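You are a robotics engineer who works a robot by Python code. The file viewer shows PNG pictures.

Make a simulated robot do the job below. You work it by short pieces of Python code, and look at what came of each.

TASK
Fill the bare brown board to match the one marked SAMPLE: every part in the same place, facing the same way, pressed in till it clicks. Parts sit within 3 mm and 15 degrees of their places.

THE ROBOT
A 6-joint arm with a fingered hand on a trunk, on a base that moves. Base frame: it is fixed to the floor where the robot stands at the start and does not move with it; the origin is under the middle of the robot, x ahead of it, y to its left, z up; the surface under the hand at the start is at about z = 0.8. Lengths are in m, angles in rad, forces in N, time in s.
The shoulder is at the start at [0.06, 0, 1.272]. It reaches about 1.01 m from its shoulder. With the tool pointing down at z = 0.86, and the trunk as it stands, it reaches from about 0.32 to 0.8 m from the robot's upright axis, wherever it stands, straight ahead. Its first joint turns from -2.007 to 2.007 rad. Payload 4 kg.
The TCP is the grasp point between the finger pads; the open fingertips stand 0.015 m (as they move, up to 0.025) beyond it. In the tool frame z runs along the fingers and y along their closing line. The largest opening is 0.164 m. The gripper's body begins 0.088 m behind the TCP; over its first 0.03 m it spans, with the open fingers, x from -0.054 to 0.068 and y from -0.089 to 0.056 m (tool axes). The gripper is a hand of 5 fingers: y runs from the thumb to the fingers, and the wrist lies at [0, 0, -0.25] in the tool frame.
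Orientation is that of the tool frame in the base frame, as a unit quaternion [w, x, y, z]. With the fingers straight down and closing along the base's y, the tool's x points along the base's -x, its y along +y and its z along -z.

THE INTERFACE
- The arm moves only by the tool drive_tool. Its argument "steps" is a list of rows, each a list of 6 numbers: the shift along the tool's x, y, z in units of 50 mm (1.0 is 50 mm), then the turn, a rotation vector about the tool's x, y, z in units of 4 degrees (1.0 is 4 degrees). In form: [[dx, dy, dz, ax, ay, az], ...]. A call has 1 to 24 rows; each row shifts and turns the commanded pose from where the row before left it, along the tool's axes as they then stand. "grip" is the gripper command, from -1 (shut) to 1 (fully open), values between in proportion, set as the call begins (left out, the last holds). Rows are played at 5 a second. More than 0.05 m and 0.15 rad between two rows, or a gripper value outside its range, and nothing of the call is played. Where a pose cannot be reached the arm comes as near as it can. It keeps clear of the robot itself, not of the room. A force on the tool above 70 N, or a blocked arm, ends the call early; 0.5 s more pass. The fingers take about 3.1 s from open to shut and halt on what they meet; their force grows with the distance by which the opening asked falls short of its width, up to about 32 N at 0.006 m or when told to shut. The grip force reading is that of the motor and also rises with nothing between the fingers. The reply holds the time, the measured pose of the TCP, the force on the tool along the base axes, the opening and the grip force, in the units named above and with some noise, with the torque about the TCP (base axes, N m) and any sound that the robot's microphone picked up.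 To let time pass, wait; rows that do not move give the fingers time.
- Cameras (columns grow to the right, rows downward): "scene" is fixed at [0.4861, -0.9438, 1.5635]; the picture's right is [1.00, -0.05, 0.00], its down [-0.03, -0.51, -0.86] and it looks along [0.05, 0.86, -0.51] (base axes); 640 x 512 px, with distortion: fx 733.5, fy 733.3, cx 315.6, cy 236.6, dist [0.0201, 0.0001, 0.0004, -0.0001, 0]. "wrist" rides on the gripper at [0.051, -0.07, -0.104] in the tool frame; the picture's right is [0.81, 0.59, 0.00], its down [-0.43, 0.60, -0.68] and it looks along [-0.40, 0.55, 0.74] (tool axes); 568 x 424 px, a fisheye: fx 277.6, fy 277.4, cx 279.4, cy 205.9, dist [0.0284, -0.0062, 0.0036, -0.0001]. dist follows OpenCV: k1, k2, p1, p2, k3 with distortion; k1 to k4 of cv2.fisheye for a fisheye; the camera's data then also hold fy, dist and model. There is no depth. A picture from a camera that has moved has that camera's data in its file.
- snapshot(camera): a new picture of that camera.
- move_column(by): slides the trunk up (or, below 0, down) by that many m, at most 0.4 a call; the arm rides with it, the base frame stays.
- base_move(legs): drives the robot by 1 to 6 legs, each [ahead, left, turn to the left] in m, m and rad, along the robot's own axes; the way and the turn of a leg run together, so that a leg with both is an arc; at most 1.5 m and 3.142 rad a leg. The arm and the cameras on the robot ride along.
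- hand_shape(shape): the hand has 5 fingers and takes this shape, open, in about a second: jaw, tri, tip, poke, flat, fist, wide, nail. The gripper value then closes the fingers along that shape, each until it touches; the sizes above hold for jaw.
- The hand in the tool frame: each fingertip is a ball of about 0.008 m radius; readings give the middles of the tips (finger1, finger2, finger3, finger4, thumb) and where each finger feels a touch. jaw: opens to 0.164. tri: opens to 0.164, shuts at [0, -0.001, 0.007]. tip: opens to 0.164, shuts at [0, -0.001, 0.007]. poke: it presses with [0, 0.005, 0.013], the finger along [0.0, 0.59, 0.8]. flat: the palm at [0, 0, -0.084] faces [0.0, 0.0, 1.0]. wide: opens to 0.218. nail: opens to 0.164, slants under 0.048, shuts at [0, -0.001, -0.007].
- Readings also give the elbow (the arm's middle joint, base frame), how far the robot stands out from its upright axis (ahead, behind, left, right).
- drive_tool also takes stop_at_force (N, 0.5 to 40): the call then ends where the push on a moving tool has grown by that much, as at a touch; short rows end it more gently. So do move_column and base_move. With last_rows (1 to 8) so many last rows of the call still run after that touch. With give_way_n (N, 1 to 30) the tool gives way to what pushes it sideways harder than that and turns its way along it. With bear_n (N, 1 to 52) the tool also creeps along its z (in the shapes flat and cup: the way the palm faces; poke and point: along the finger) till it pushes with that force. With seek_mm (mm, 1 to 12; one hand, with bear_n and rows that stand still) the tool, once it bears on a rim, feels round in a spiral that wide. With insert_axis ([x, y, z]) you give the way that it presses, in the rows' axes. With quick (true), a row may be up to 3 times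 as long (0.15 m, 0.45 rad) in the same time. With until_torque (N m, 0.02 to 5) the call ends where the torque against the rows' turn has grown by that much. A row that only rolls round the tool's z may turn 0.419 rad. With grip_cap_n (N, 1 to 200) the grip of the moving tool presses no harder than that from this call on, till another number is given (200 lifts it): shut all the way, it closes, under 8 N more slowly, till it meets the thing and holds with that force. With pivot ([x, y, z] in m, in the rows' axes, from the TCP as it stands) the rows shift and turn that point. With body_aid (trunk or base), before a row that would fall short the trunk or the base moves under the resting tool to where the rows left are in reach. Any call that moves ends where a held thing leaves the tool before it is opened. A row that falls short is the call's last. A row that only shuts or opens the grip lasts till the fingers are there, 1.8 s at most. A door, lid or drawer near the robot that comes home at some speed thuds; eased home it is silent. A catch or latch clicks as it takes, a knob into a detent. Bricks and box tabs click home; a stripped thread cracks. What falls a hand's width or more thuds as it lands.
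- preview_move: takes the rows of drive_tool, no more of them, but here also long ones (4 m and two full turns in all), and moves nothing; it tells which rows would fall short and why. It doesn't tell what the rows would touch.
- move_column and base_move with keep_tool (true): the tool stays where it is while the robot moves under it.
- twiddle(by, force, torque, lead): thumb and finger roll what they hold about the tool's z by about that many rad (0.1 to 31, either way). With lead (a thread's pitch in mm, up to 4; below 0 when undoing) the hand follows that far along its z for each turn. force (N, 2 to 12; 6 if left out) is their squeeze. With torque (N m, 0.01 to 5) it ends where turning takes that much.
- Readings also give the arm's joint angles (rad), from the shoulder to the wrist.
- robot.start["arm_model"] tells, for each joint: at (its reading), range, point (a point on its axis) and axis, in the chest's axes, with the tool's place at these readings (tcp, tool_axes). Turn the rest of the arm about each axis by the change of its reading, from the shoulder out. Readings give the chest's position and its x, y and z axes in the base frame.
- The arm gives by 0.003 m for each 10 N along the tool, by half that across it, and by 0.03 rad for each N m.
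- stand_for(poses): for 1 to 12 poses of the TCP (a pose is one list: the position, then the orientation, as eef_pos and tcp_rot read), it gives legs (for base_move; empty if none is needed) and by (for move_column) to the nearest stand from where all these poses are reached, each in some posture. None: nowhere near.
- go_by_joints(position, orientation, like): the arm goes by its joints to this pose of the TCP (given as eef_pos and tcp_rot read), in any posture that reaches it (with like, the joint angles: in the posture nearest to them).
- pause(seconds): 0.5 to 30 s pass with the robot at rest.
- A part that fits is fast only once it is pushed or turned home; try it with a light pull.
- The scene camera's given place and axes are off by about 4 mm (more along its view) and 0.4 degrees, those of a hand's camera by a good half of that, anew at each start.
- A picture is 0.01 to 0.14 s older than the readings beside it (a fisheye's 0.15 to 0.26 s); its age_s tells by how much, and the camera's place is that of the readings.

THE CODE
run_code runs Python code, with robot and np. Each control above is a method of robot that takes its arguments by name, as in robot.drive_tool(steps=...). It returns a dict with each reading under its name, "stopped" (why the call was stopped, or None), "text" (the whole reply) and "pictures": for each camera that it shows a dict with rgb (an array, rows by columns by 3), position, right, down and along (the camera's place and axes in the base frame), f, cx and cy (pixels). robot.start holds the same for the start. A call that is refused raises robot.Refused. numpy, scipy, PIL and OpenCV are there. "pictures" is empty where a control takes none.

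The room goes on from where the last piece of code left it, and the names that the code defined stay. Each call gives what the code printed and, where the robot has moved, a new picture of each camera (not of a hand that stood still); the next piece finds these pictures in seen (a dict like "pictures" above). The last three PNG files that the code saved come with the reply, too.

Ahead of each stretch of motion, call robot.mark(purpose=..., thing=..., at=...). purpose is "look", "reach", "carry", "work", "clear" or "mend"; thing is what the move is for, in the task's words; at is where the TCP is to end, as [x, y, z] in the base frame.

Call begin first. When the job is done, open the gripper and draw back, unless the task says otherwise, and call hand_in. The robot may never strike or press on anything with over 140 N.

Request:
begin()

```text
The code runs in /workdir/runs/start0.
t: 0.0
eef_pos: [0.4901, -0.1723, 1.1204]
tcp_rot: [0.0, 0.0, 1.0, 0.0]
wrist_force: [0.4, 0.8, 0.5]
moment: [0.04, 0.0, 0.0]
width: 0.1639
grasp_force: 0.0
shape: jaw
fingertips: [[0.0856, -0.0279, 0.0064], [0.0526, 0.073, 0.0065], [-0.0529, 0.0722, 0.0064], [-0.0842, -0.0283, 0.0072], [0.0, -0.0896, 0.0075]]
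joint angles: [0.384, 0.258, 0.0, 2.014, 0.0, 0.869, -1.955]
elbow: [0.1797, -0.049, 1.6035]
trunk travel left (down, up): [-0.8, 0.19]
robot x, y, heading: [0.0, 0.0025, -0.002]
stands out: [0.586, 0.308, 0.308, 0.308]
chest position: [0.0014, -0.0008, 1.2736]
chest axes: [[1.0, 0.0, -0.0011], [0.0, 1.0, -0.0003], [0.0011, 0.0003, 1.0]]
at 0 s; pictures: scene, wrist
```

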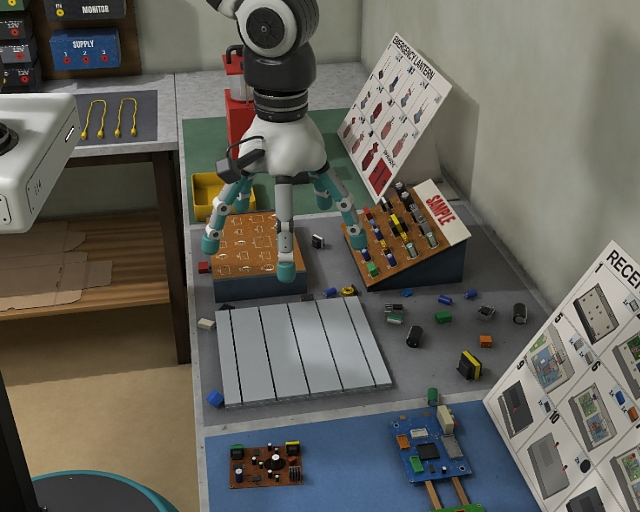

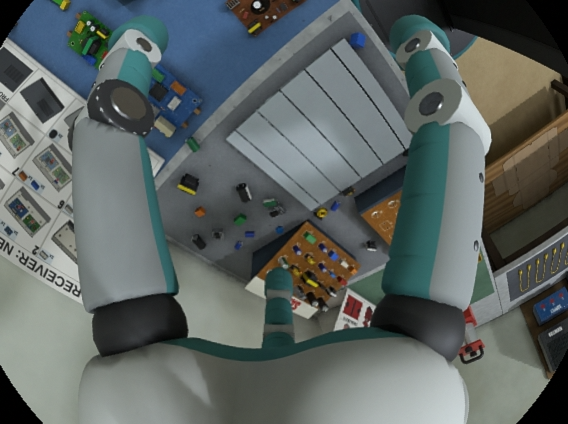

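```python
import os, json
from PIL import Image
print(os.getcwd(), os.listdir('.'))
s=robot.start
for k,v in s.items():
    if k!='pictures': print(k, v)
for c,p in s['pictures'].items():
    print(c,{k:(v if k!='rgb' else v.shape) for k,v in p.items()})
def crop(img,box,scale,name):
    im=Image.fromarray(img).crop(box)
    im=im.resize((int(im.width*scale),int(im.height*scale)),Image.BICUBIC)
    im.save(name)
sc=s['pictures']['scene']['rgb']
crop(sc,(320,160,500,310),6,'a.png')
crop(sc,(180,190,360,340),6,'b.png')
crop(sc,(360,270,560,420),5,'c.png')
```

```text
/workdir/runs/start0 ['now.json', '.link', '.new', '.mark', '.shown', 'printed.txt', 'pics']
stopped None
text t: 0.0
eef_pos: [0.4901, -0.1723, 1.1204]
tcp_rot: [0.0, 0.0, 1.0, 0.0]
wrist_force: [0.4, 0.8, 0.5]
moment: [0.04, 0.0, 0.0]
width: 0.1639
grasp_force: 0.0
shape: jaw
fingertips: [[0.0856, -0.0279, 0.0064], [0.0526, 0.073, 0.0065], [-0.0529, 0.0722, 0.0064], [-0.0842, -0.0283, 0.0072], [0.0, -0.0896, 0.0075]]
joint angles: [0.384, 0.258, 0.0, 2.014, 0.0, 0.869, -1.955]
elbow: [0.1797, -0.049, 1.6035]
trunk travel left (down, up): [-0.8, 0.19]
robot x, y, heading: [0.0, 0.0025, -0.002]
stands out: [0.586, 0.308, 0.308, 0.308]
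chest position: [0.0014, -0.0008, 1.2736]
chest axes: [[1.0, 0.0, -0.0011], [0.0, 1.0, -0.0003], [0.0011, 0.0003, 1.0]]
t 0.0
eef_pos [0.4901, -0.1723, 1.1204]
tcp_rot [0.0, 0.0, 1.0, 0.0]
wrist_force [0.4, 0.8, 0.5]
moment [0.04, 0.0, 0.0]
width 0.1639
grasp_force 0.0
shape jaw
fingertips [[0.0856, -0.0279, 0.0064], [0.0526, 0.073, 0.0065], [-0.0529, 0.0722, 0.0064], [-0.0842, -0.0283, 0.0072], [0.0, -0.0896, 0.0075]]
joint angles [0.384, 0.258, 0.0, 2.014, 0.0, 0.869, -1.955]
elbow [0.1797, -0.049, 1.6035]
trunk travel left (down, up) [-0.8, 0.19]
robot x, y, heading [0.0, 0.0025, -0.002]
stands out [0.586, 0.308, 0.308, 0.308]
chest position [0.0014, -0.0008, 1.2736]
chest axes [[1.0, 0.0, -0.0011], [0.0, 1.0, -0.0003], [0.0011, 0.0003, 1.0]]
arm_model {'at': [0.38327, 0.25918, 0.0, 2.01359, -0.00017, 0.86882, -1.95407], 'range': [[-1.95477, 1.95477], [-0.31416, 2.70526], [0.0, 0.0], [0.03491, 2.56563], [-2.86234, 2.86234], [-1.41372, 1.41372], [-3.00197, 3.00197]], 'point': [[0.0587, -0.0003, -0.0996], [0.0586, -0.0003, 0.0004], [0.0836, -0.0105, 0.1027], [0.177, -0.0483, 0.3315], [0.292, -0.0946, 0.2779], [0.4869, -0.1731, 0.1006], [0.487, -0.1731, 0.0306]], 'axis': [[0.0011, 0.0003, -1.0], [0.3739, 0.9275, 0.0007], [0.0, 0.0, 0.0], [0.3739, 0.9275, 0.0007], [0.709, -0.2854, -0.6449], [0.3739, 0.9275, 0.0006], [0.0011, 0.0002, -1.0]], 'slides': [False, False, False, False, False, False, False], 'tcp': [0.4872, -0.173, -0.1494], 'tool_axes': [[-1.0, -0.0001, -0.0011], [-0.0001, 1.0, 0.0002], [0.0011, 0.0002, -1.0]]}
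scene {'position': array([ 0.4861, -0.9438,  1.5635]), 'right': array([ 0.9985, -0.0545,  0.    ]), 'down': array([-0.0277, -0.5072, -0.8614]), 'along': array([ 0.047 ,  0.8601, -0.508 ]), 'f': 733.5, 'cx': 315.6, 'cy': 236.6, 'fy': 733.3, 'dist': array([ 0.0201,  0.0001,  0.0004, -0.0001,  0.    ]), 'model': 'radial', 'age_s': 0.073, 'rgb': (512, 640, 3)}
wrist {'position': array([ 0.44  , -0.242 ,  1.2242]), 'right': array([-8.091e-01,  5.876e-01,  6.000e-04]), 'down': array([0.4323, 0.5948, 0.6777]), 'along': array([ 0.398 ,  0.5486, -0.7353]), 'f': 277.6, 'cx': 279.4, 'cy': 205.9, 'fy': 277.4, 'dist': array([ 0.0284, -0.0062,  0.0036, -0.0001]), 'model': 'fisheye', 'age_s': 0.162, 'rgb': (424, 568, 3)}
at 0 s; pictures: a.png, b.png, c.png
```

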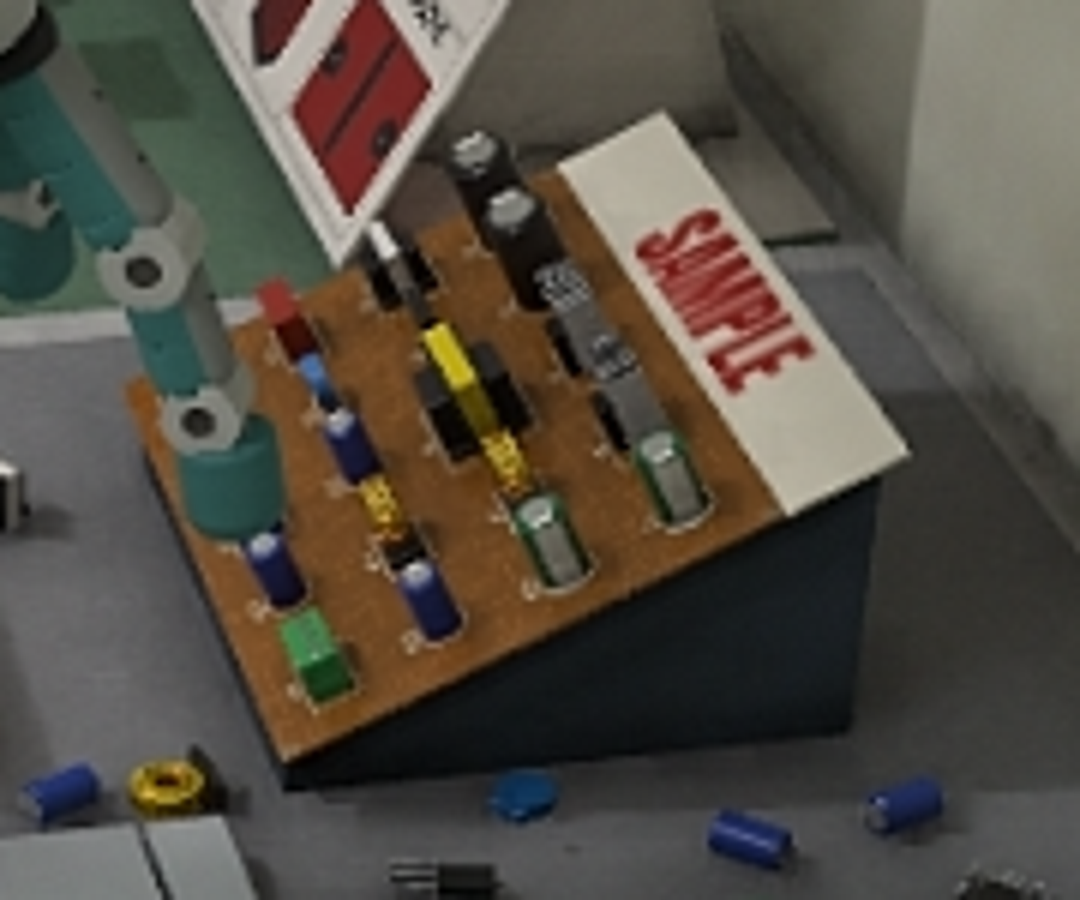

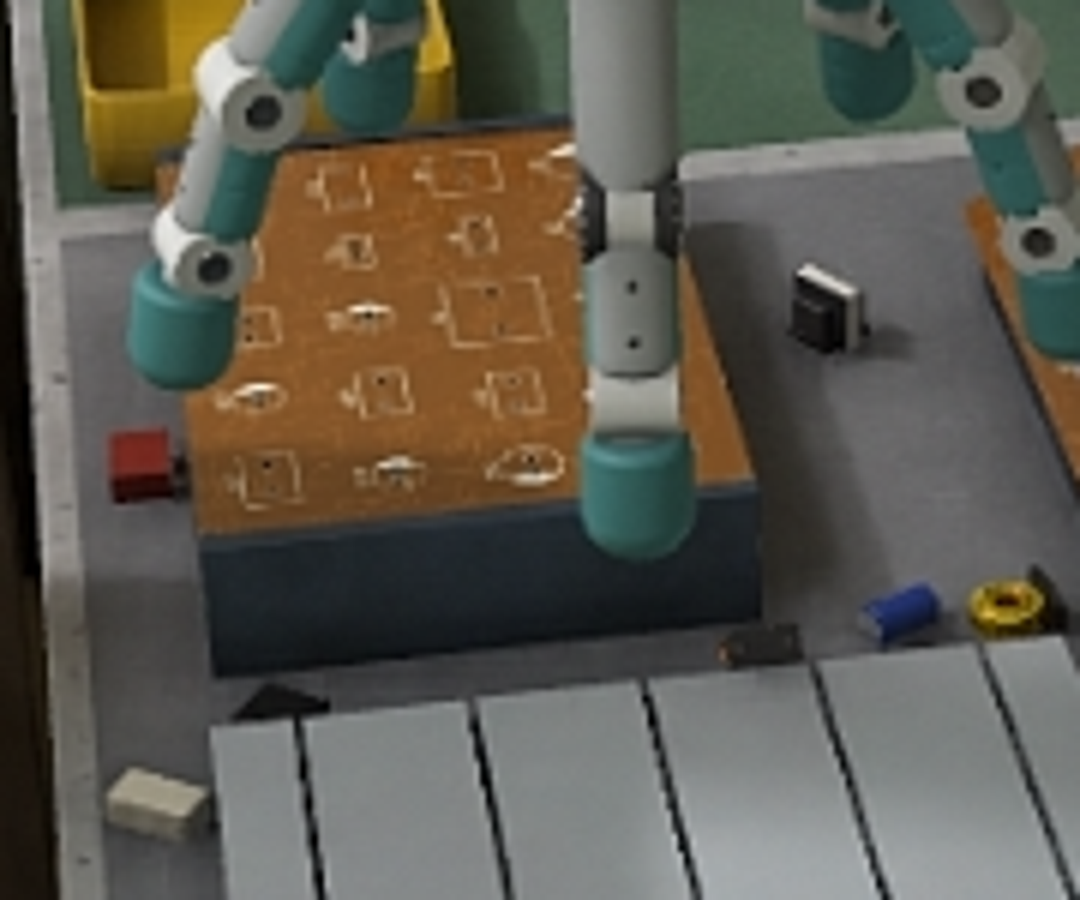

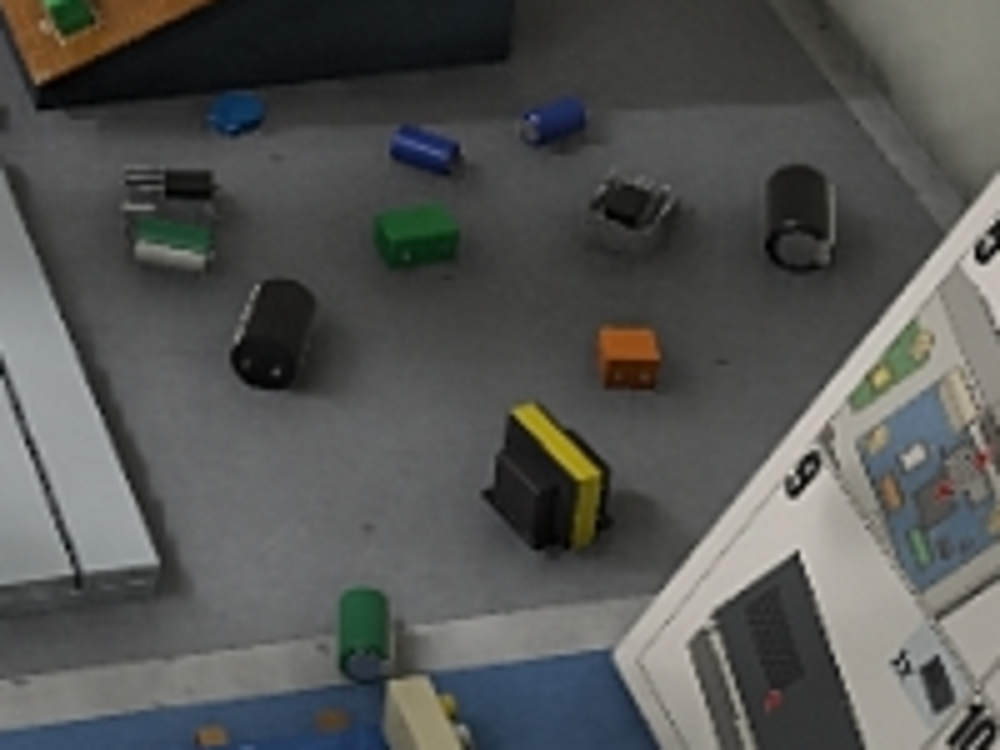

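```python
import time, cv2
def avg(cam,n=8):
    ps=[]
    for i in range(n):
        r=robot.snapshot(camera=cam)
        ps.append(r['pictures'][cam])
    p=dict(ps[-1])
    p['rgb']=np.clip(np.mean([q['rgb'].astype(float) for q in ps],0)+.5,0,255).astype(np.uint8)
    for k in ['position','right','down','along']:
        p[k]=np.mean([q[k] for q in ps],0)
    return p,r
t=time.time()
S0,r=avg('scene',12); print(r['text'], time.time()-t)
W0,r=avg('wrist',12); print(r['text'])
crop(W0['rgb'],(150,130,420,340),4.5,'a.png')
crop(S0['rgb'],(180,160,560,430),3.2,'b.png')
crop(W0['rgb'],(240,210,380,330),8,'c.png')
```

```text
taken 7.241023540496826
taken
at 0 s; pictures: a.png, b.png, c.png
```

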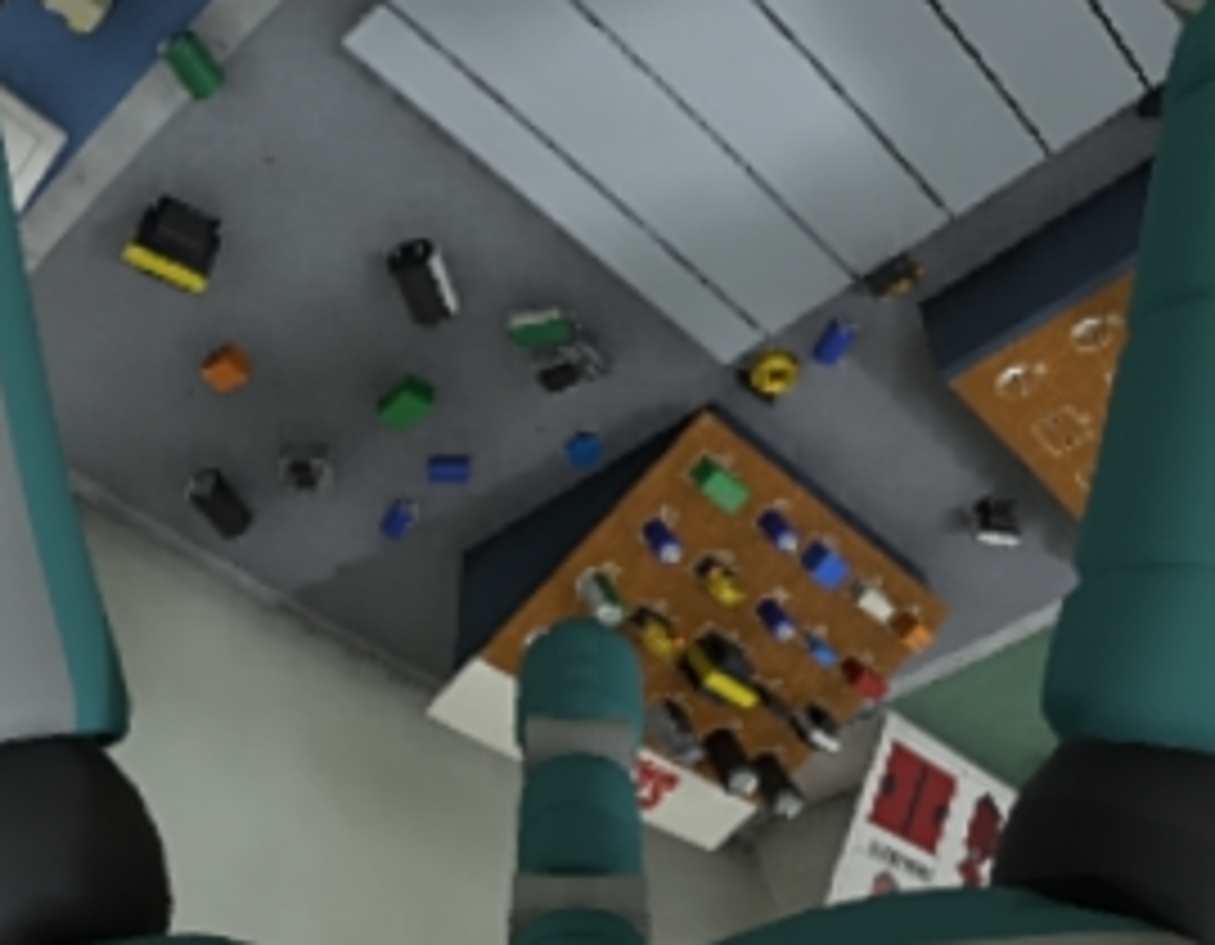

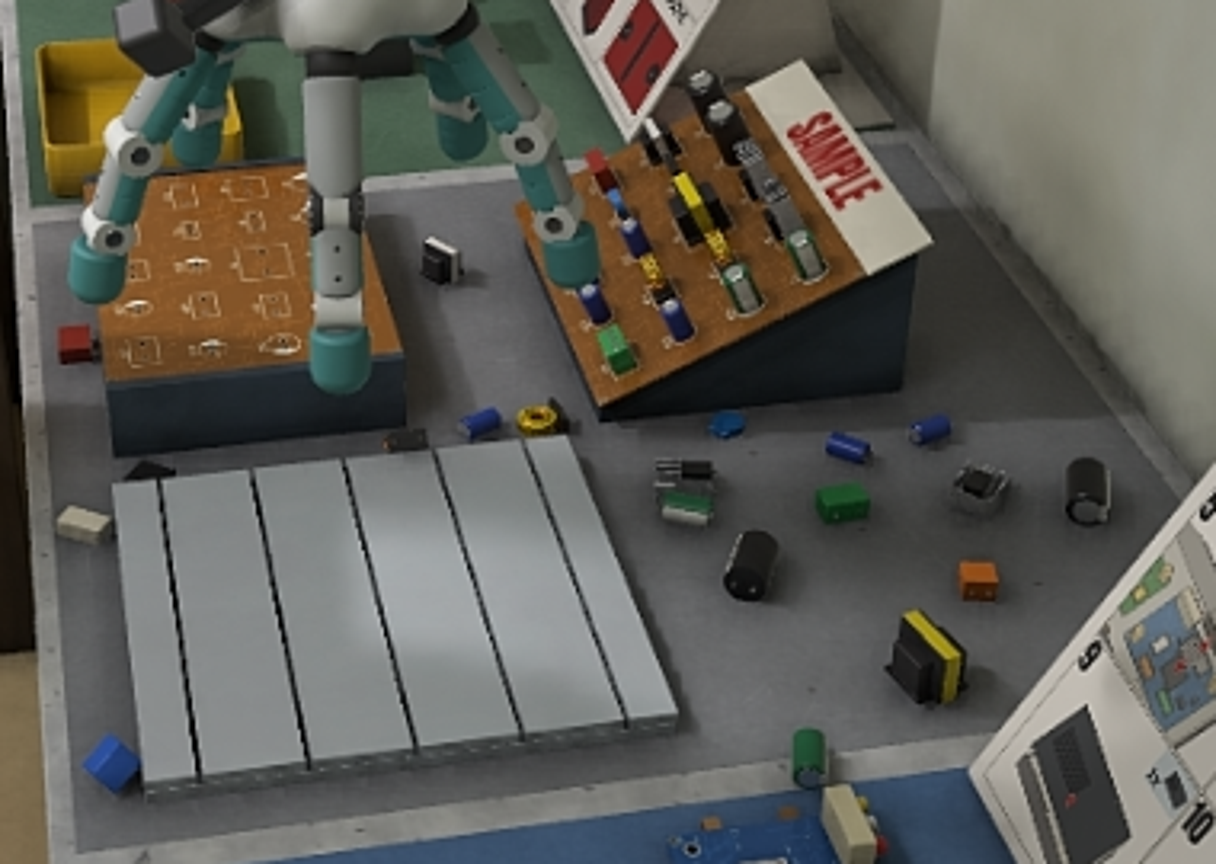

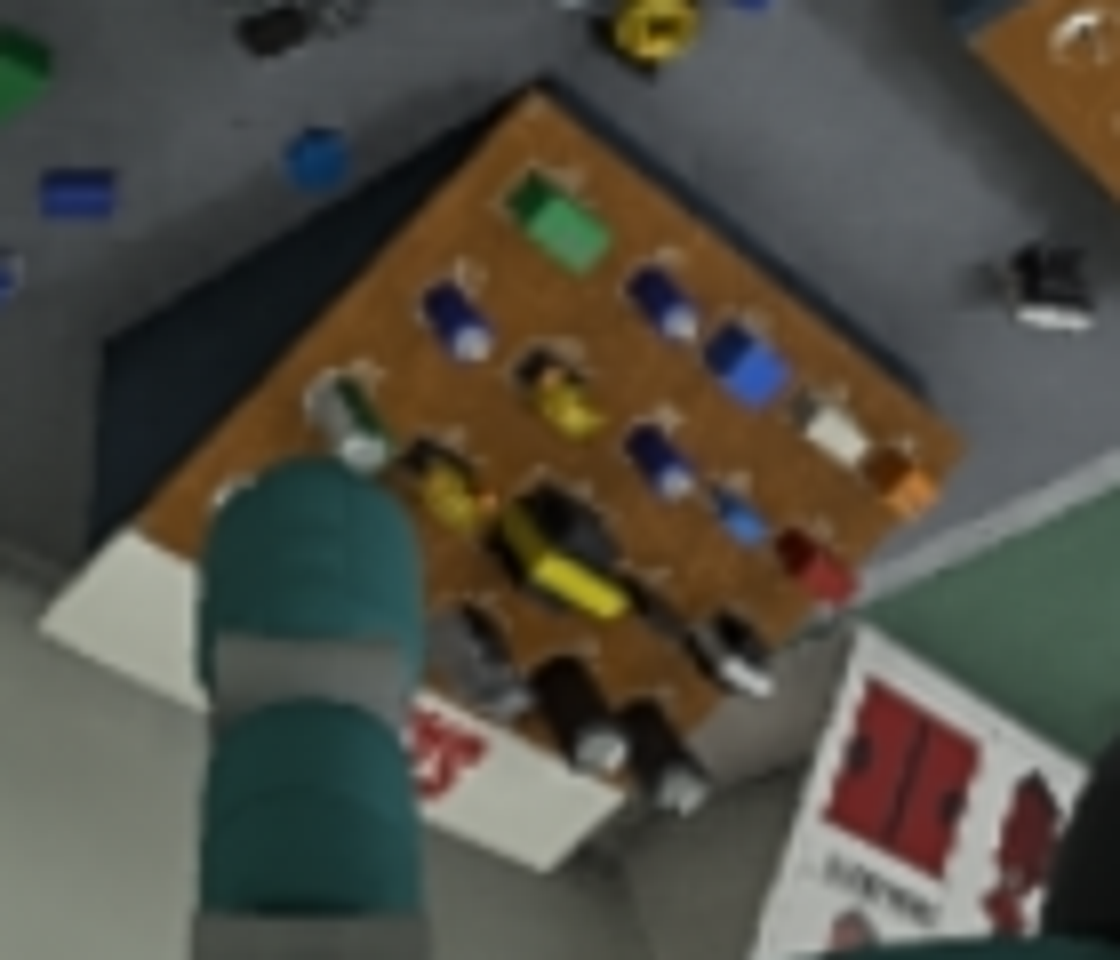

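```python
lib = r'''
import numpy as np, cv2, time, pickle
from PIL import Image, ImageDraw
from scipy.spatial.transform import Rotation as Rot
from scipy.optimize import least_squares
A=lambda *a: np.array(a[0] if len(a)==1 else a,float)
def unit(v):
    v=np.array(v,float); return v/np.linalg.norm(v)
def camR(p): return np.array([p['right'],p['down'],p['along']])
def proj(p,X):
    X=np.asarray(X,float); sh=X.shape[:-1]; X=X.reshape(-1,3)
    c=(X-p['position'])@camR(p).T
    d=p['dist']
    if p['model']=='fisheye':
        r=np.hypot(c[:,0],c[:,1])+1e-12; th=np.arctan2(r,c[:,2])
        td=th*(1+d[0]*th**2+d[1]*th**4+d[2]*th**6+d[3]*th**8)
        x=td*c[:,0]/r; y=td*c[:,1]/r
    elif p['model']=='pin':
        x=c[:,0]/c[:,2]; y=c[:,1]/c[:,2]
    else:
        a=c[:,0]/c[:,2]; b=c[:,1]/c[:,2]; r2=a*a+b*b
        k=1+d[0]*r2+d[1]*r2**2+d[4]*r2**3
        x=a*k+2*d[2]*a*b+d[3]*(r2+2*a*a); y=b*k+d[2]*(r2+2*b*b)+2*d[3]*a*b
    return np.stack([p['f']*x+p['cx'],p['fy']*y+p['cy']],-1).reshape(sh+(2,))
def ray(p,uv):
    uv=np.asarray(uv,float); sh=uv.shape[:-1]; uv=uv.reshape(-1,2)
    x=(uv[:,0]-p['cx'])/p['f']; y=(uv[:,1]-p['cy'])/p['fy']; d=p['dist']
    if p['model']=='fisheye':
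        td=np.hypot(x,y)+1e-12; th=td.copy()
        for i in range(12): th=td/(1+d[0]*th**2+d[1]*th**4+d[2]*th**6+d[3]*th**8)
        c=np.stack([np.sin(th)*x/td,np.sin(th)*y/td,np.cos(th)],-1)
    else:
        a,b=x.copy(),y.copy()
        if p['model']!='pin':
            for i in range(12):
                r2=a*a+b*b; k=1+d[0]*r2+d[1]*r2**2+d[4]*r2**3
                a=(x-2*d[2]*a*b-d[3]*(r2+2*a*a))/k; b=(y-d[2]*(r2+2*b*b)-2*d[3]*a*b)/k
        c=np.stack([a,b,np.ones_like(a)],-1); c/=np.linalg.norm(c,axis=1)[:,None]
    return (c@camR(p)).reshape(sh+(3,))
def onz(p,uv,z):
    r=ray(p,uv); t=(z-p['position'][2])/r[...,2]
    return p['position']+r*t[...,None]
def onplane(p,uv,P0,n):
    r=ray(p,uv); t=((P0-p['position'])@n)/(r@n)
    return p['position']+r*np.asarray(t)[...,None]
def tri(obs):
    M=np.zeros((3,3)); b=np.zeros(3)
    for p,uv in obs:
        r=ray(p,uv); Q=np.eye(3)-np.outer(r,r); M+=Q; b+=Q@p['position']
    X=np.linalg.solve(M,b)
    return X,[np.round(proj(p,X)-np.array(uv),1) for p,uv in obs]
def vcam(p,X,half,n=600,up=(0,0,1),gamma=1.0):
    """virtual pinhole picture looking at X, covering +-half m at X"""
    X=A(X); al=X-p['position']; D=np.linalg.norm(al); al/=D
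    ri=np.cross(al,A(up)); ri/=np.linalg.norm(ri); dn=np.cross(al,ri)
    f=n/2/(half/D)
    q=dict(position=p['position'],right=ri,down=dn,along=al,f=f,fy=f,cx=(n-1)/2,cy=(n-1)/2,dist=np.zeros(5),model='pin')
    u,v=np.meshgrid(np.arange(n),np.arange(n))
    m=proj(p,p['position']+ray(q,np.stack([u,v],-1))).astype(np.float32)
    im=cv2.remap(p['rgb'],m[...,0],m[...,1],cv2.INTER_CUBIC)
    if gamma!=1: im=(255*(im/255.)**gamma).astype(np.uint8)
    q['rgb']=im
    return q
def ortho(p,O,ex,ey,w,h,res,gamma=1.0):
    """picture of the plane through O (picture centre), right=ex, down=ey"""
    nu,nv=int(round(w/res)),int(round(h/res))
    u,v=np.meshgrid((np.arange(nu)-(nu-1)/2)*res,(np.arange(nv)-(nv-1)/2)*res)
    X=A(O)+u[...,None]*A(ex)+v[...,None]*A(ey)
    m=proj(p,X).astype(np.float32)
    im=cv2.remap(p['rgb'],m[...,0],m[...,1],cv2.INTER_CUBIC)
    if gamma!=1: im=(255*(im/255.)**gamma).astype(np.uint8)
    return im
def save(im,name): Image.fromarray(im).save(name)
def tile(ims,cols):
    h=max(i.shape[0] for i in ims); w=max(i.shape[1] for i in ims); rows=-(-len(ims)//cols)
    o=np.zeros((rows*h,cols*w,3),np.uint8)
    for k,i in enumerate(ims): o[k//cols*h:k//cols*h+i.shape[0],k%cols*w:k%cols*w+i.shape[1]]=i
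    return o
def q2R(q): return Rot.from_quat([q[1],q[2],q[3],q[0]]).as_matrix()
def R2q(R):
    q=Rot.from_matrix(R).as_quat(); return [q[3],q[0],q[1],q[2]]
def rv(v): return Rot.from_rotvec(v).as_matrix()
'''
open('lib.py','w').write(lib); exec(lib)
np.set_printoptions(precision=4,suppress=True,linewidth=160)
w=lambda u,v:((u+.5)/4.5-.5+150,(v+.5)/4.5-.5+130)
s_=lambda u,v:((u+.5)/3.2-.5+180,(v+.5)/3.2-.5+160)
pts={'plate far corner':(s_(568,436),w(727,364)),'plate near corner':(s_(677,712),w(343,42)),
'orange':(s_(978,578),w(227,367)),'green box':(s_(842,502),w(406,403)),'blue disc':(s_(727,423),w(583,449)),
'toroid':(s_(537,418),w(773,372)),'board corner':(s_(402,353),w(950,381)),'board base corner':(s_(406,422),w(920,302)),'sample corner':(s_(603,406),w(709,409)),
'sample card corner':(s_(933,240),w(428,712)),'sample card corner2':(s_(803,60),w(712,851)),'sample left corner':(s_(514,207),w(947,610)),'speck':(s_(811,690),w(268,160)),'black cap':(s_(1088,490),w(219,503))}
for k,(a,b) in pts.items(): print(k,*tri([(S0,a),(W0,b)]))
im=ortho(S0,(0.64,0.03,0.805),(1,0,0),(0,-1,0),0.7,0.6,0.0006); save(im,'a.png')
im=ortho(W0,(0.64,0.03,0.805),(1,0,0),(0,-1,0),0.7,0.6,0.0006); save(im,'b.png')
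```

```text
plate far corner [0.6171 0.1128 0.8148] [array([-0.1,  0.4]), array([-0. ,  0.3])]
plate near corner [ 0.6448 -0.1131  0.815 ] [array([-0.2,  0.3]), array([-0.1,  0.3])]
orange [ 0.8122 -0.0173  0.8093] [array([-0.6,  1.2]), array([-0.2,  1. ])]
green box [0.7567 0.05   0.81  ] [array([-0.3,  0.8]), array([-0.1,  0.7])]
blue disc [0.7073 0.1253 0.8104] [array([-0.3,  0.9]), array([-0.1,  0.7])]
toroid [0.6012 0.1269 0.8178] [array([-0.1,  0.3]), array([-0. ,  0.3])]
board corner [0.5276 0.147  0.851 ] [array([0.2, 0.1]), array([0.1, 0. ])]
board base corner [0.5279 0.1325 0.8138] [array([-0.4,  0.4]), array([-0.2,  0.5])]
sample corner [0.6368 0.1269 0.823 ] [array([-0.7,  1.1]), array([-0.3,  1. ])]
sample card corner [0.819  0.1497 0.9104] [array([-0.1,  1.2]), array([0.1, 0.9])]
sample card corner2 [0.79   0.3717 0.9127] [array([0.2, 1. ]), array([0.3, 0.7])]
sample left corner [0.6048 0.3257 0.8393] [array([-0. ,  0.6]), array([0.1, 0.4])]
speck [ 0.7142 -0.0872  0.8023] [array([-0.2,  0.5]), array([-0.1,  0.4])]
black cap [0.8873 0.0465 0.814 ] [array([-0.5,  1.5]), array([-0.1,  1.1])]
at 0 s; pictures: a.png, b.png
```

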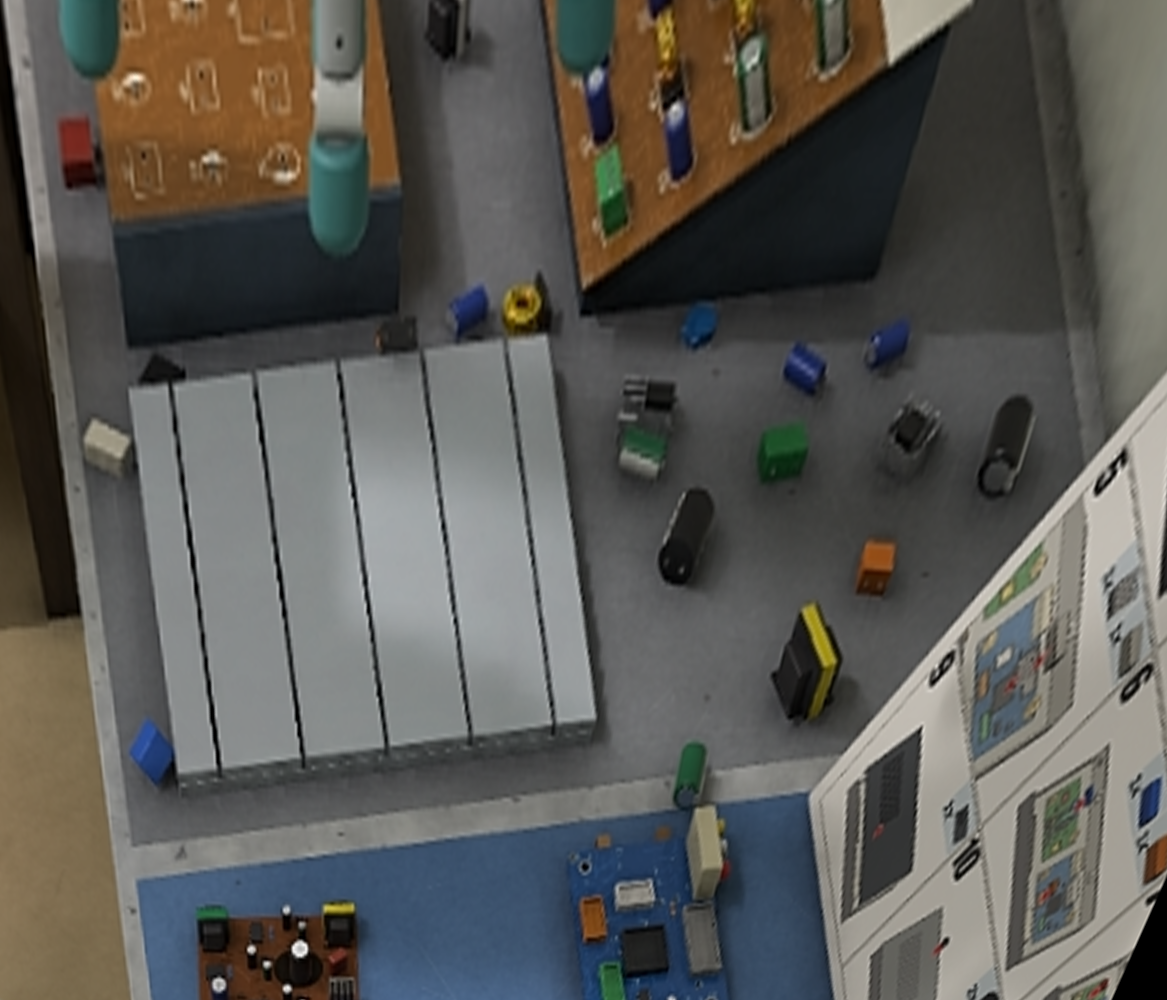

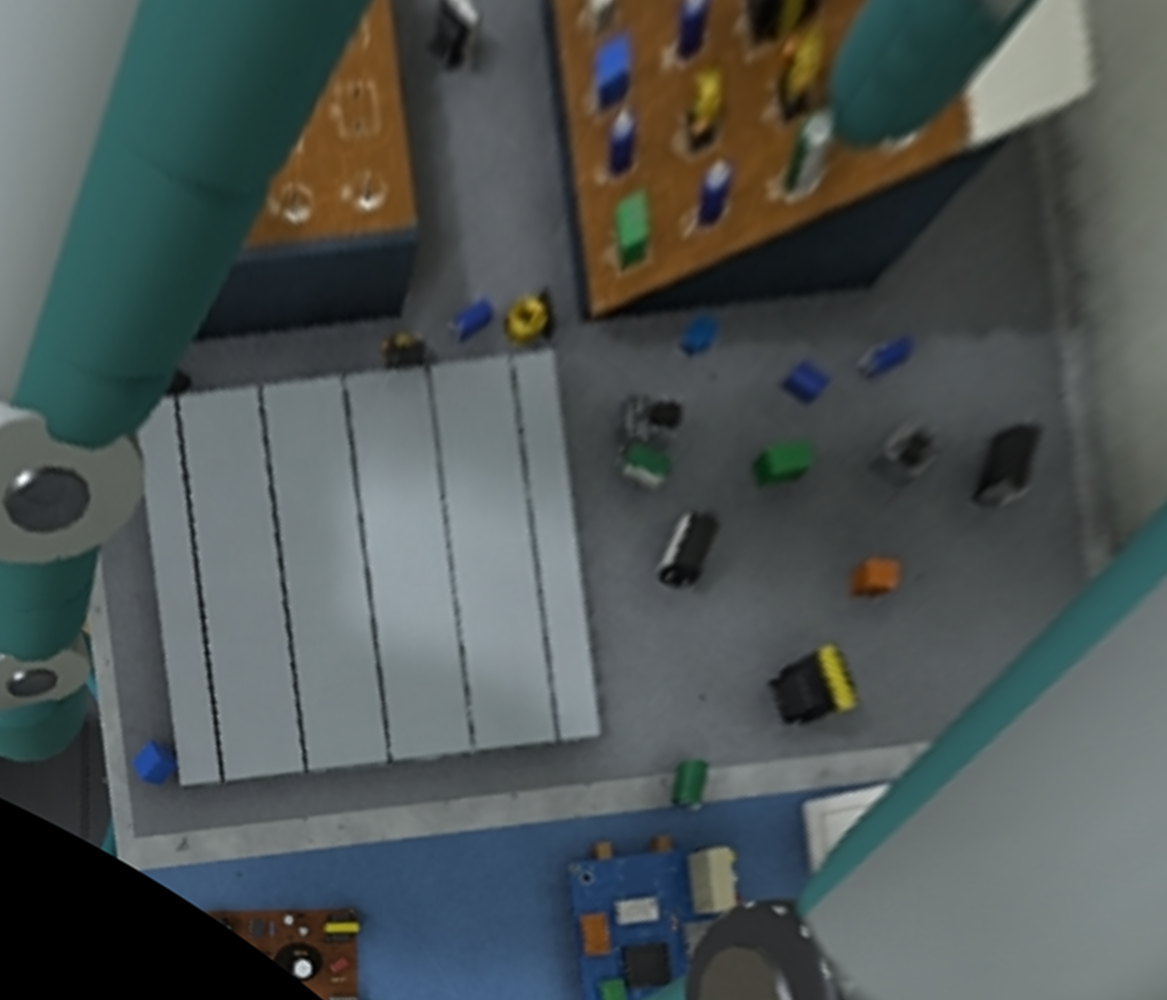

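```python
lib2 = r'''
AM=robot.start['arm_model']
def fk_chest(q):
    R=np.eye(3); t=np.zeros(3); pts=[]
    for i in range(7):
        ax=A(AM['axis'][i]); p=A(AM['point'][i]); pts.append(R@p+t)
        if np.linalg.norm(ax)<.5: continue
        Ri=rv(unit(ax)*(q[i]-AM['at'][i])); ti=p-Ri@p
        t=R@ti+t; R=R@Ri
    return R@A(AM['tcp'])+t, R@A(AM['tool_axes']).T, pts
LAST={'r':robot.start}
CMD={'p':A(robot.start['eef_pos']),'R':q2R(robot.start['tcp_rot'])}
LOG=[]
def upd(r):
    if 'eef_pos' in r: LAST['r']=r; LOG.append({k:v for k,v in r.items() if k!='pictures'})
    return r
def pose(r=None):
    r=r or LAST['r']; return A(r['eef_pos']),q2R(r['tcp_rot'])
def brief(r):
    p,R=pose(r); e=Rot.from_matrix(R@CMD['R'].T).as_rotvec()
    known={'stopped','text','t','eef_pos','tcp_rot','wrist_force','moment','width','grasp_force','shape','fingertips','joint angles','elbow','trunk travel left (down, up)','robot x, y, heading','stands out','chest position','chest axes','pictures'}
    print('t',r['t'],'p',p,'err mm',np.round((p-CMD['p'])*1e3,1),'deg',np.round(np.degrees(e),1),'F',r['wrist_force'],'w',r['width'],'gf',r['grasp_force'],'stop',r['stopped'],{k:v for k,v in r.items() if k not in known})
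def rows_from(poses,p0=None,R0=None):
    p=CMD['p'] if p0 is None else p0; R=CMD['R'] if R0 is None else R0; rows=[]
    for p1,R1 in poses:
        rows.append([float(x) for x in np.r_[R.T@(p1-p)/0.05,Rot.from_matrix(R.T@R1).as_rotvec()/np.radians(4)]])
        p,R=p1,R1
    return rows
def dense(way,blend=0.03,N=60):
    """way: list of (p,R); piecewise straight with rounded corners"""
    P=[]; Rs=[]
    for (p0,R0),(p1,R1) in zip(way[:-1],way[1:]):
        w=Rot.from_matrix(R0.T@R1).as_rotvec()
        L=max(np.linalg.norm(p1-p0),np.linalg.norm(w)/3.,1e-5); n=max(2,int(L/0.001))
        for s in np.arange(n)/n: P.append(p0+s*(p1-p0)); Rs.append(R0@rv(w*s))
    P.append(way[-1][0]); Rs.append(way[-1][1]); P=np.array(P)
    Q=Rot.from_matrix(np.array(Rs)).as_quat()
    for i in range(1,len(Q)):
        if Q[i]@Q[i-1]<0: Q[i]*=-1
    k=int(blend/0.001); P2=P.copy(); Q2=Q.copy()
    for i in range(len(P)):
        h=min(k,i,len(P)-1-i)
        P2[i]=P[i-h:i+h+1].mean(0); Q2[i]=Q[i-h:i+h+1].mean(0)
    return P2,Rot.from_quat(Q2)
def plan(way,v=0.036,wv=0.125,blend=0.025,start=None):
    way=[start or (CMD['p'],CMD['R'])]+[(A(p),R) for p,R in way]
    P,Q=dense(way,blend)
    d=np.maximum(np.linalg.norm(np.diff(P,axis=0),axis=1)/v,(Q[:-1].inv()*Q[1:]).magnitude()/wv)
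    s=np.r_[0,np.cumsum(d)]; T=s[-1]
    n=max(1,int(np.ceil(T+(1.6 if T>1.5 else 0.5))))
    wts=np.minimum(np.minimum(np.arange(n)+.8,n-np.arange(n)-.3)/2.2,1.)
    while T*wts.max()/wts.sum()>1.05:
        n+=1; wts=np.minimum(np.minimum(np.arange(n)+.8,n-np.arange(n)-.3)/2.2,1.)
    ss=np.cumsum(wts)/wts.sum()*T; out=[]
    for x in ss:
        i=min(max(np.searchsorted(s,x)-1,0),len(s)-2); f=np.clip((x-s[i])/max(s[i+1]-s[i],1e-12),0,1)
        out.append((P[i]+f*(P[i+1]-P[i]),Q[i].as_matrix()@rv((Q[i].inv()*Q[i+1]).as_rotvec()*f)))
    out[-1]=way[-1]
    return out
def run(poses,quiet=False,**kw):
    for i in range(0,len(poses),24):
        ch=poses[i:i+24]
        r=upd(robot.drive_tool(steps=rows_from(ch),**kw))
        if r['stopped'] or 'bear_n' in kw or 'give_way_n' in kw:
            CMD['p'],CMD['R']=pose(r)
        else: CMD['p'],CMD['R']=ch[-1]
        if r['stopped']: break
    if not quiet: brief(r)
    return r
def gv(w): return float(np.clip(2*w/0.164-1,-1,1))
'''
open('lib2.py','w').write(lib2); exec(lib2)
robot.mark(purpose='look',thing='bare brown board and SAMPLE',at=[0.47,0.22,0.93])
r=upd(robot.hand_shape(shape='tip')); print(r['text'])
```

```text
t: 0.9
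eef_pos: [0.4904, -0.172, 1.1206]
tcp_rot: [0.0, 0.0, 1.0, 0.0]
wrist_force: [-0.1, -0.3, -0.3]
moment: [-0.01, 0.0, 0.02]
width: 0.1639
grasp_force: 0.0
shape: tip
fingertips: [[0.1089, -0.0361, -0.0068], [0.0526, 0.073, 0.0065], [-0.0529, 0.0722, 0.0064], [-0.1087, -0.0357, -0.0068], [0.0, -0.0896, 0.0075]]
joint angles: [0.382, 0.26, 0.0, 2.012, -0.002, 0.871, -1.953]
elbow: [0.1797, -0.049, 1.6035]
trunk travel left (down, up): [-0.8, 0.19]
robot x, y, heading: [0.0, 0.0025, -0.002]
stands out: [0.612, 0.308, 0.308, 0.308]
chest position: [0.0014, -0.0008, 1.2736]
chest axes: [[1.0, 0.0, -0.0011], [0.0, 1.0, -0.0003], [0.0011, 0.0003, 1.0]]
at 1 s; pictures: scene, wrist
```

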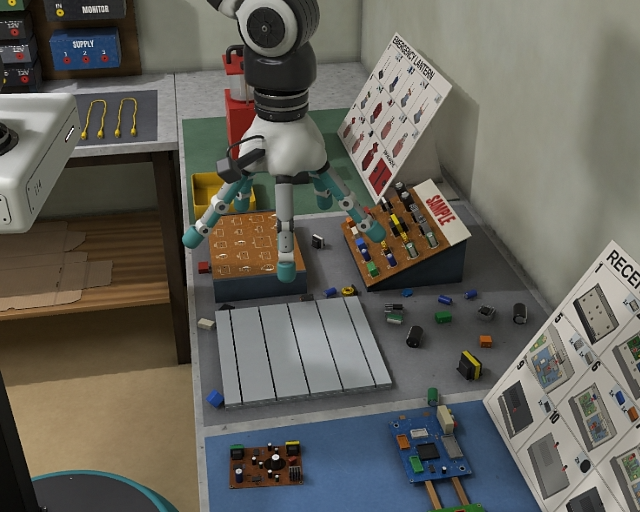

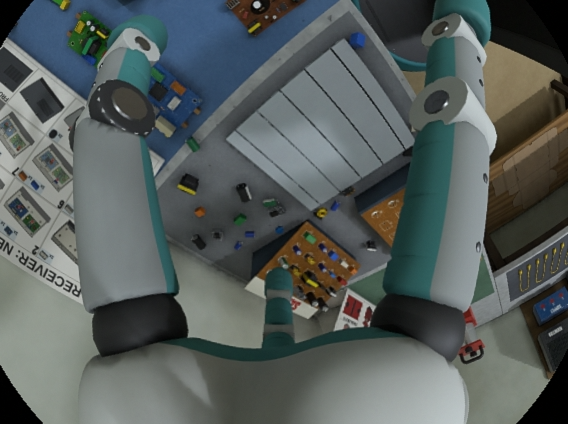

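```python
R0=q2R([0,0,1,0])
def Rz(a): return rv([0,0,np.radians(a)])
PIC={}
def look(name,n=6,cam='wrist'):
    p,_=avg(cam,n); p['tcp'],p['R']=pose(); p['cmd']=(CMD['p'].copy(),CMD['R'].copy()); p['tips']=A(LAST['r']['fingertips']); PIC[name]=p; return p
PIC['S0']=S0; W0['tcp']=A(s['eef_pos']); W0['R']=R0; PIC['W0']=W0
r=run(plan([((0.45,0.06,0.97),R0)])); W1=look('W1')
r=run(plan([((0.417,0.222,0.96),R0)])); W2=look('W2')
crop(W1['rgb'],(120,0,440,300),3.2,'a.png'); crop(W2['rgb'],(120,0,440,300),3.2,'b.png')
print(r['text'])
```

```text
t 4.0 p [0.4504 0.0586 0.9717] err mm [ 0.4 -1.4  1.7] deg [-0.1  0.   0. ] F [0.1, -0.2, 0.8] w 0.1639 gf 0.1 stop None {"joints allow a turn about the tool's z of": [4.363, -1.571]}
t 5.9 p [0.415  0.2216 0.961 ] err mm [-2.  -0.4  1. ] deg [-0.2  0.1  0. ] F [-0.8, -0.3, 0.5] w 0.1639 gf 0.0 stop None {"joints allow a turn about the tool's z of": [4.014, -1.92]}
t: 5.9
eef_pos: [0.415, 0.2216, 0.961]
tcp_rot: [-0.001, 0.0, 1.0, -0.002]
wrist_force: [-0.8, -0.3, 0.5]
moment: [-0.04, 0.0, -0.01]
width: 0.1639
grasp_force: 0.0
shape: tip
fingertips: [[0.1132, -0.0373, -0.011], [0.0526, 0.073, 0.0065], [-0.0529, 0.0722, 0.0064], [-0.1129, -0.0369, -0.0111], [0.0, -0.0896, 0.0075]]
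joint angles: [-0.555, 0.515, 0.0, 2.18, -0.002, 0.449, -1.014]
elbow: [0.2383, 0.1104, 1.5609]
joints allow a turn about the tool's z of: [4.014, -1.92]
trunk travel left (down, up): [-0.8, 0.19]
robot x, y, heading: [0.0, 0.0025, -0.002]
stands out: [0.542, 0.308, 0.308, 0.308]
chest position: [0.001, 0.002, 1.2718]
chest axes: [[1.0, 0.0, -0.0011], [0.0, 1.0, -0.0017], [0.0011, 0.0017, 1.0]]
at 6 s; pictures: scene, wrist, a.png, b.png
```

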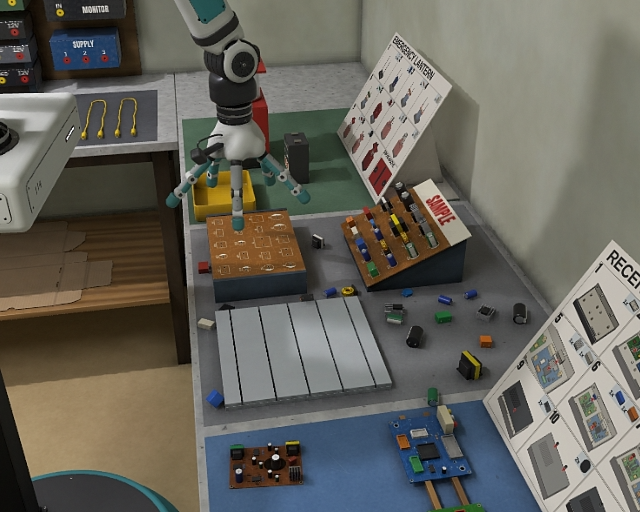

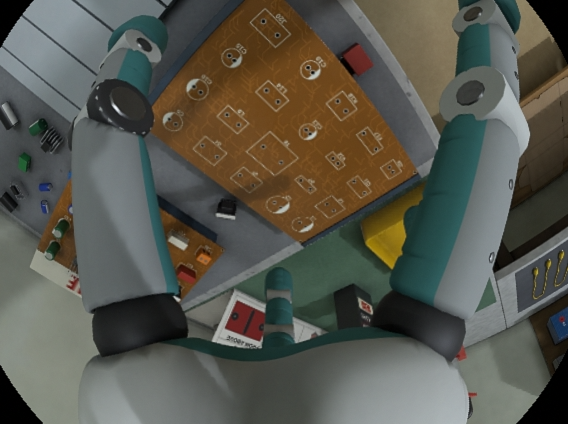

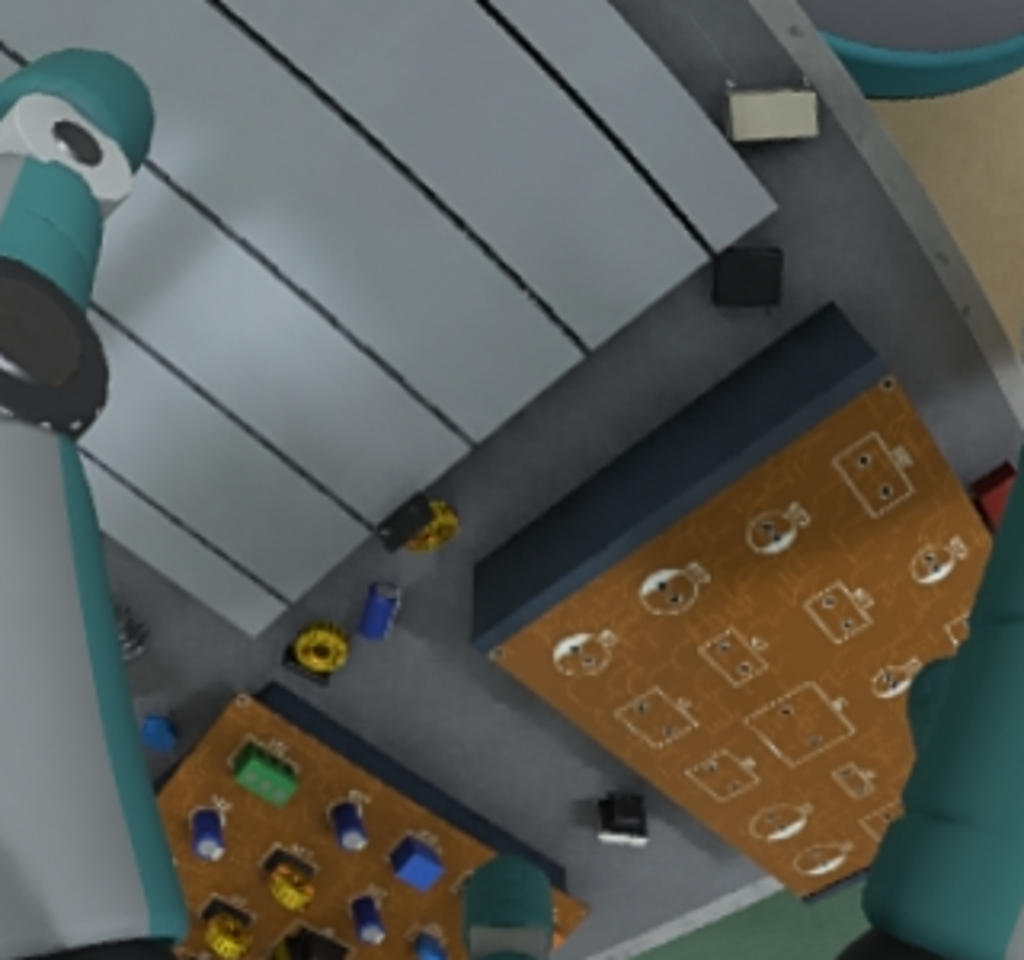

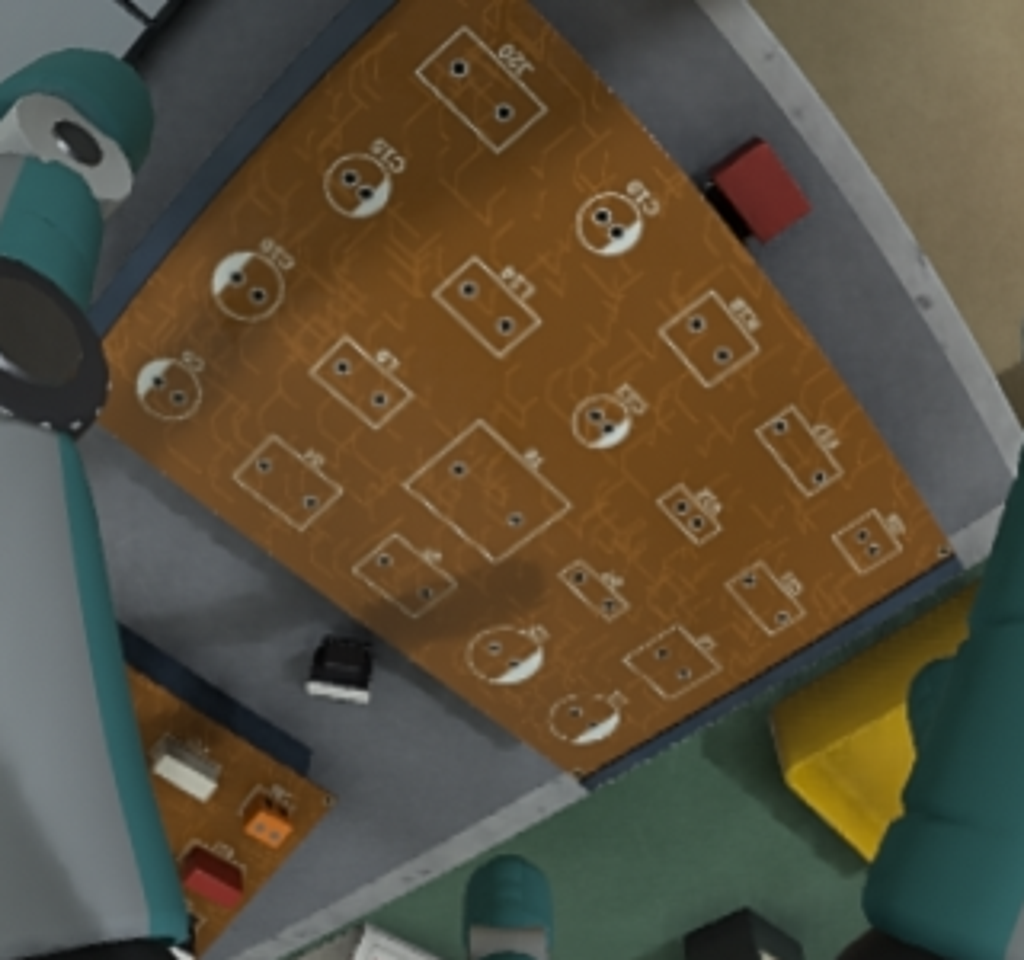

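```python
S1=look('S1',10,'scene')
c=lambda u,v:((u+.5)/3.2-.5+120,(v+.5)/3.2-.5)
pr=[((863,460),(459,68)),((885,491),(504,112)),((828,602),(468,289)),((849,627),(506,326)),((722,645),(342,367)),((745,668),(380,399)),((786,711),(458,469)),((815,740),(516,519)),((644,706),(264,465)),((670,729),(311,502))]
for a,b in pr: print(*tri([(W1,c(*a)),(W2,c(*b))]))
im=ortho(W2,(0.43,0.24,0.85),(0,-1,0),(-1,0,0),0.27,0.23,0.00025); save(im,'a.png')
im=ortho(S1,(0.43,0.24,0.85),(0,-1,0),(-1,0,0),0.27,0.23,0.0005); save(im,'b.png')
```

```text
[0.3861 0.1604 0.8423] [array([-0.4,  0.3]), array([ 0.5, -0.4])]
[0.3841 0.1753 0.8423] [array([-0.4,  0.3]), array([ 0.5, -0.4])]
[0.4187 0.207  0.8424] [array([-0.3,  0.2]), array([ 0.4, -0.2])]
[0.4164 0.2204 0.8447] [array([-0.3,  0.2]), array([ 0.4, -0.3])]
[0.46   0.2044 0.8404] [array([-0.4,  0.3]), array([ 0.5, -0.4])]
[0.4573 0.2177 0.8425] [array([-0.3,  0.2]), array([ 0.4, -0.2])]
[0.4538 0.2483 0.8427] [array([-0.3,  0.2]), array([ 0.4, -0.2])]
[0.4508 0.2724 0.8421] [array([-0.3,  0.1]), array([ 0.4, -0.1])]
[0.4979 0.2126 0.8426] [array([-0.4,  0.4]), array([ 0.5, -0.5])]
[0.4966 0.2311 0.8412] [array([-0.4,  0.3]), array([ 0.5, -0.4])]
at 6 s; pictures: a.png, b.png
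```

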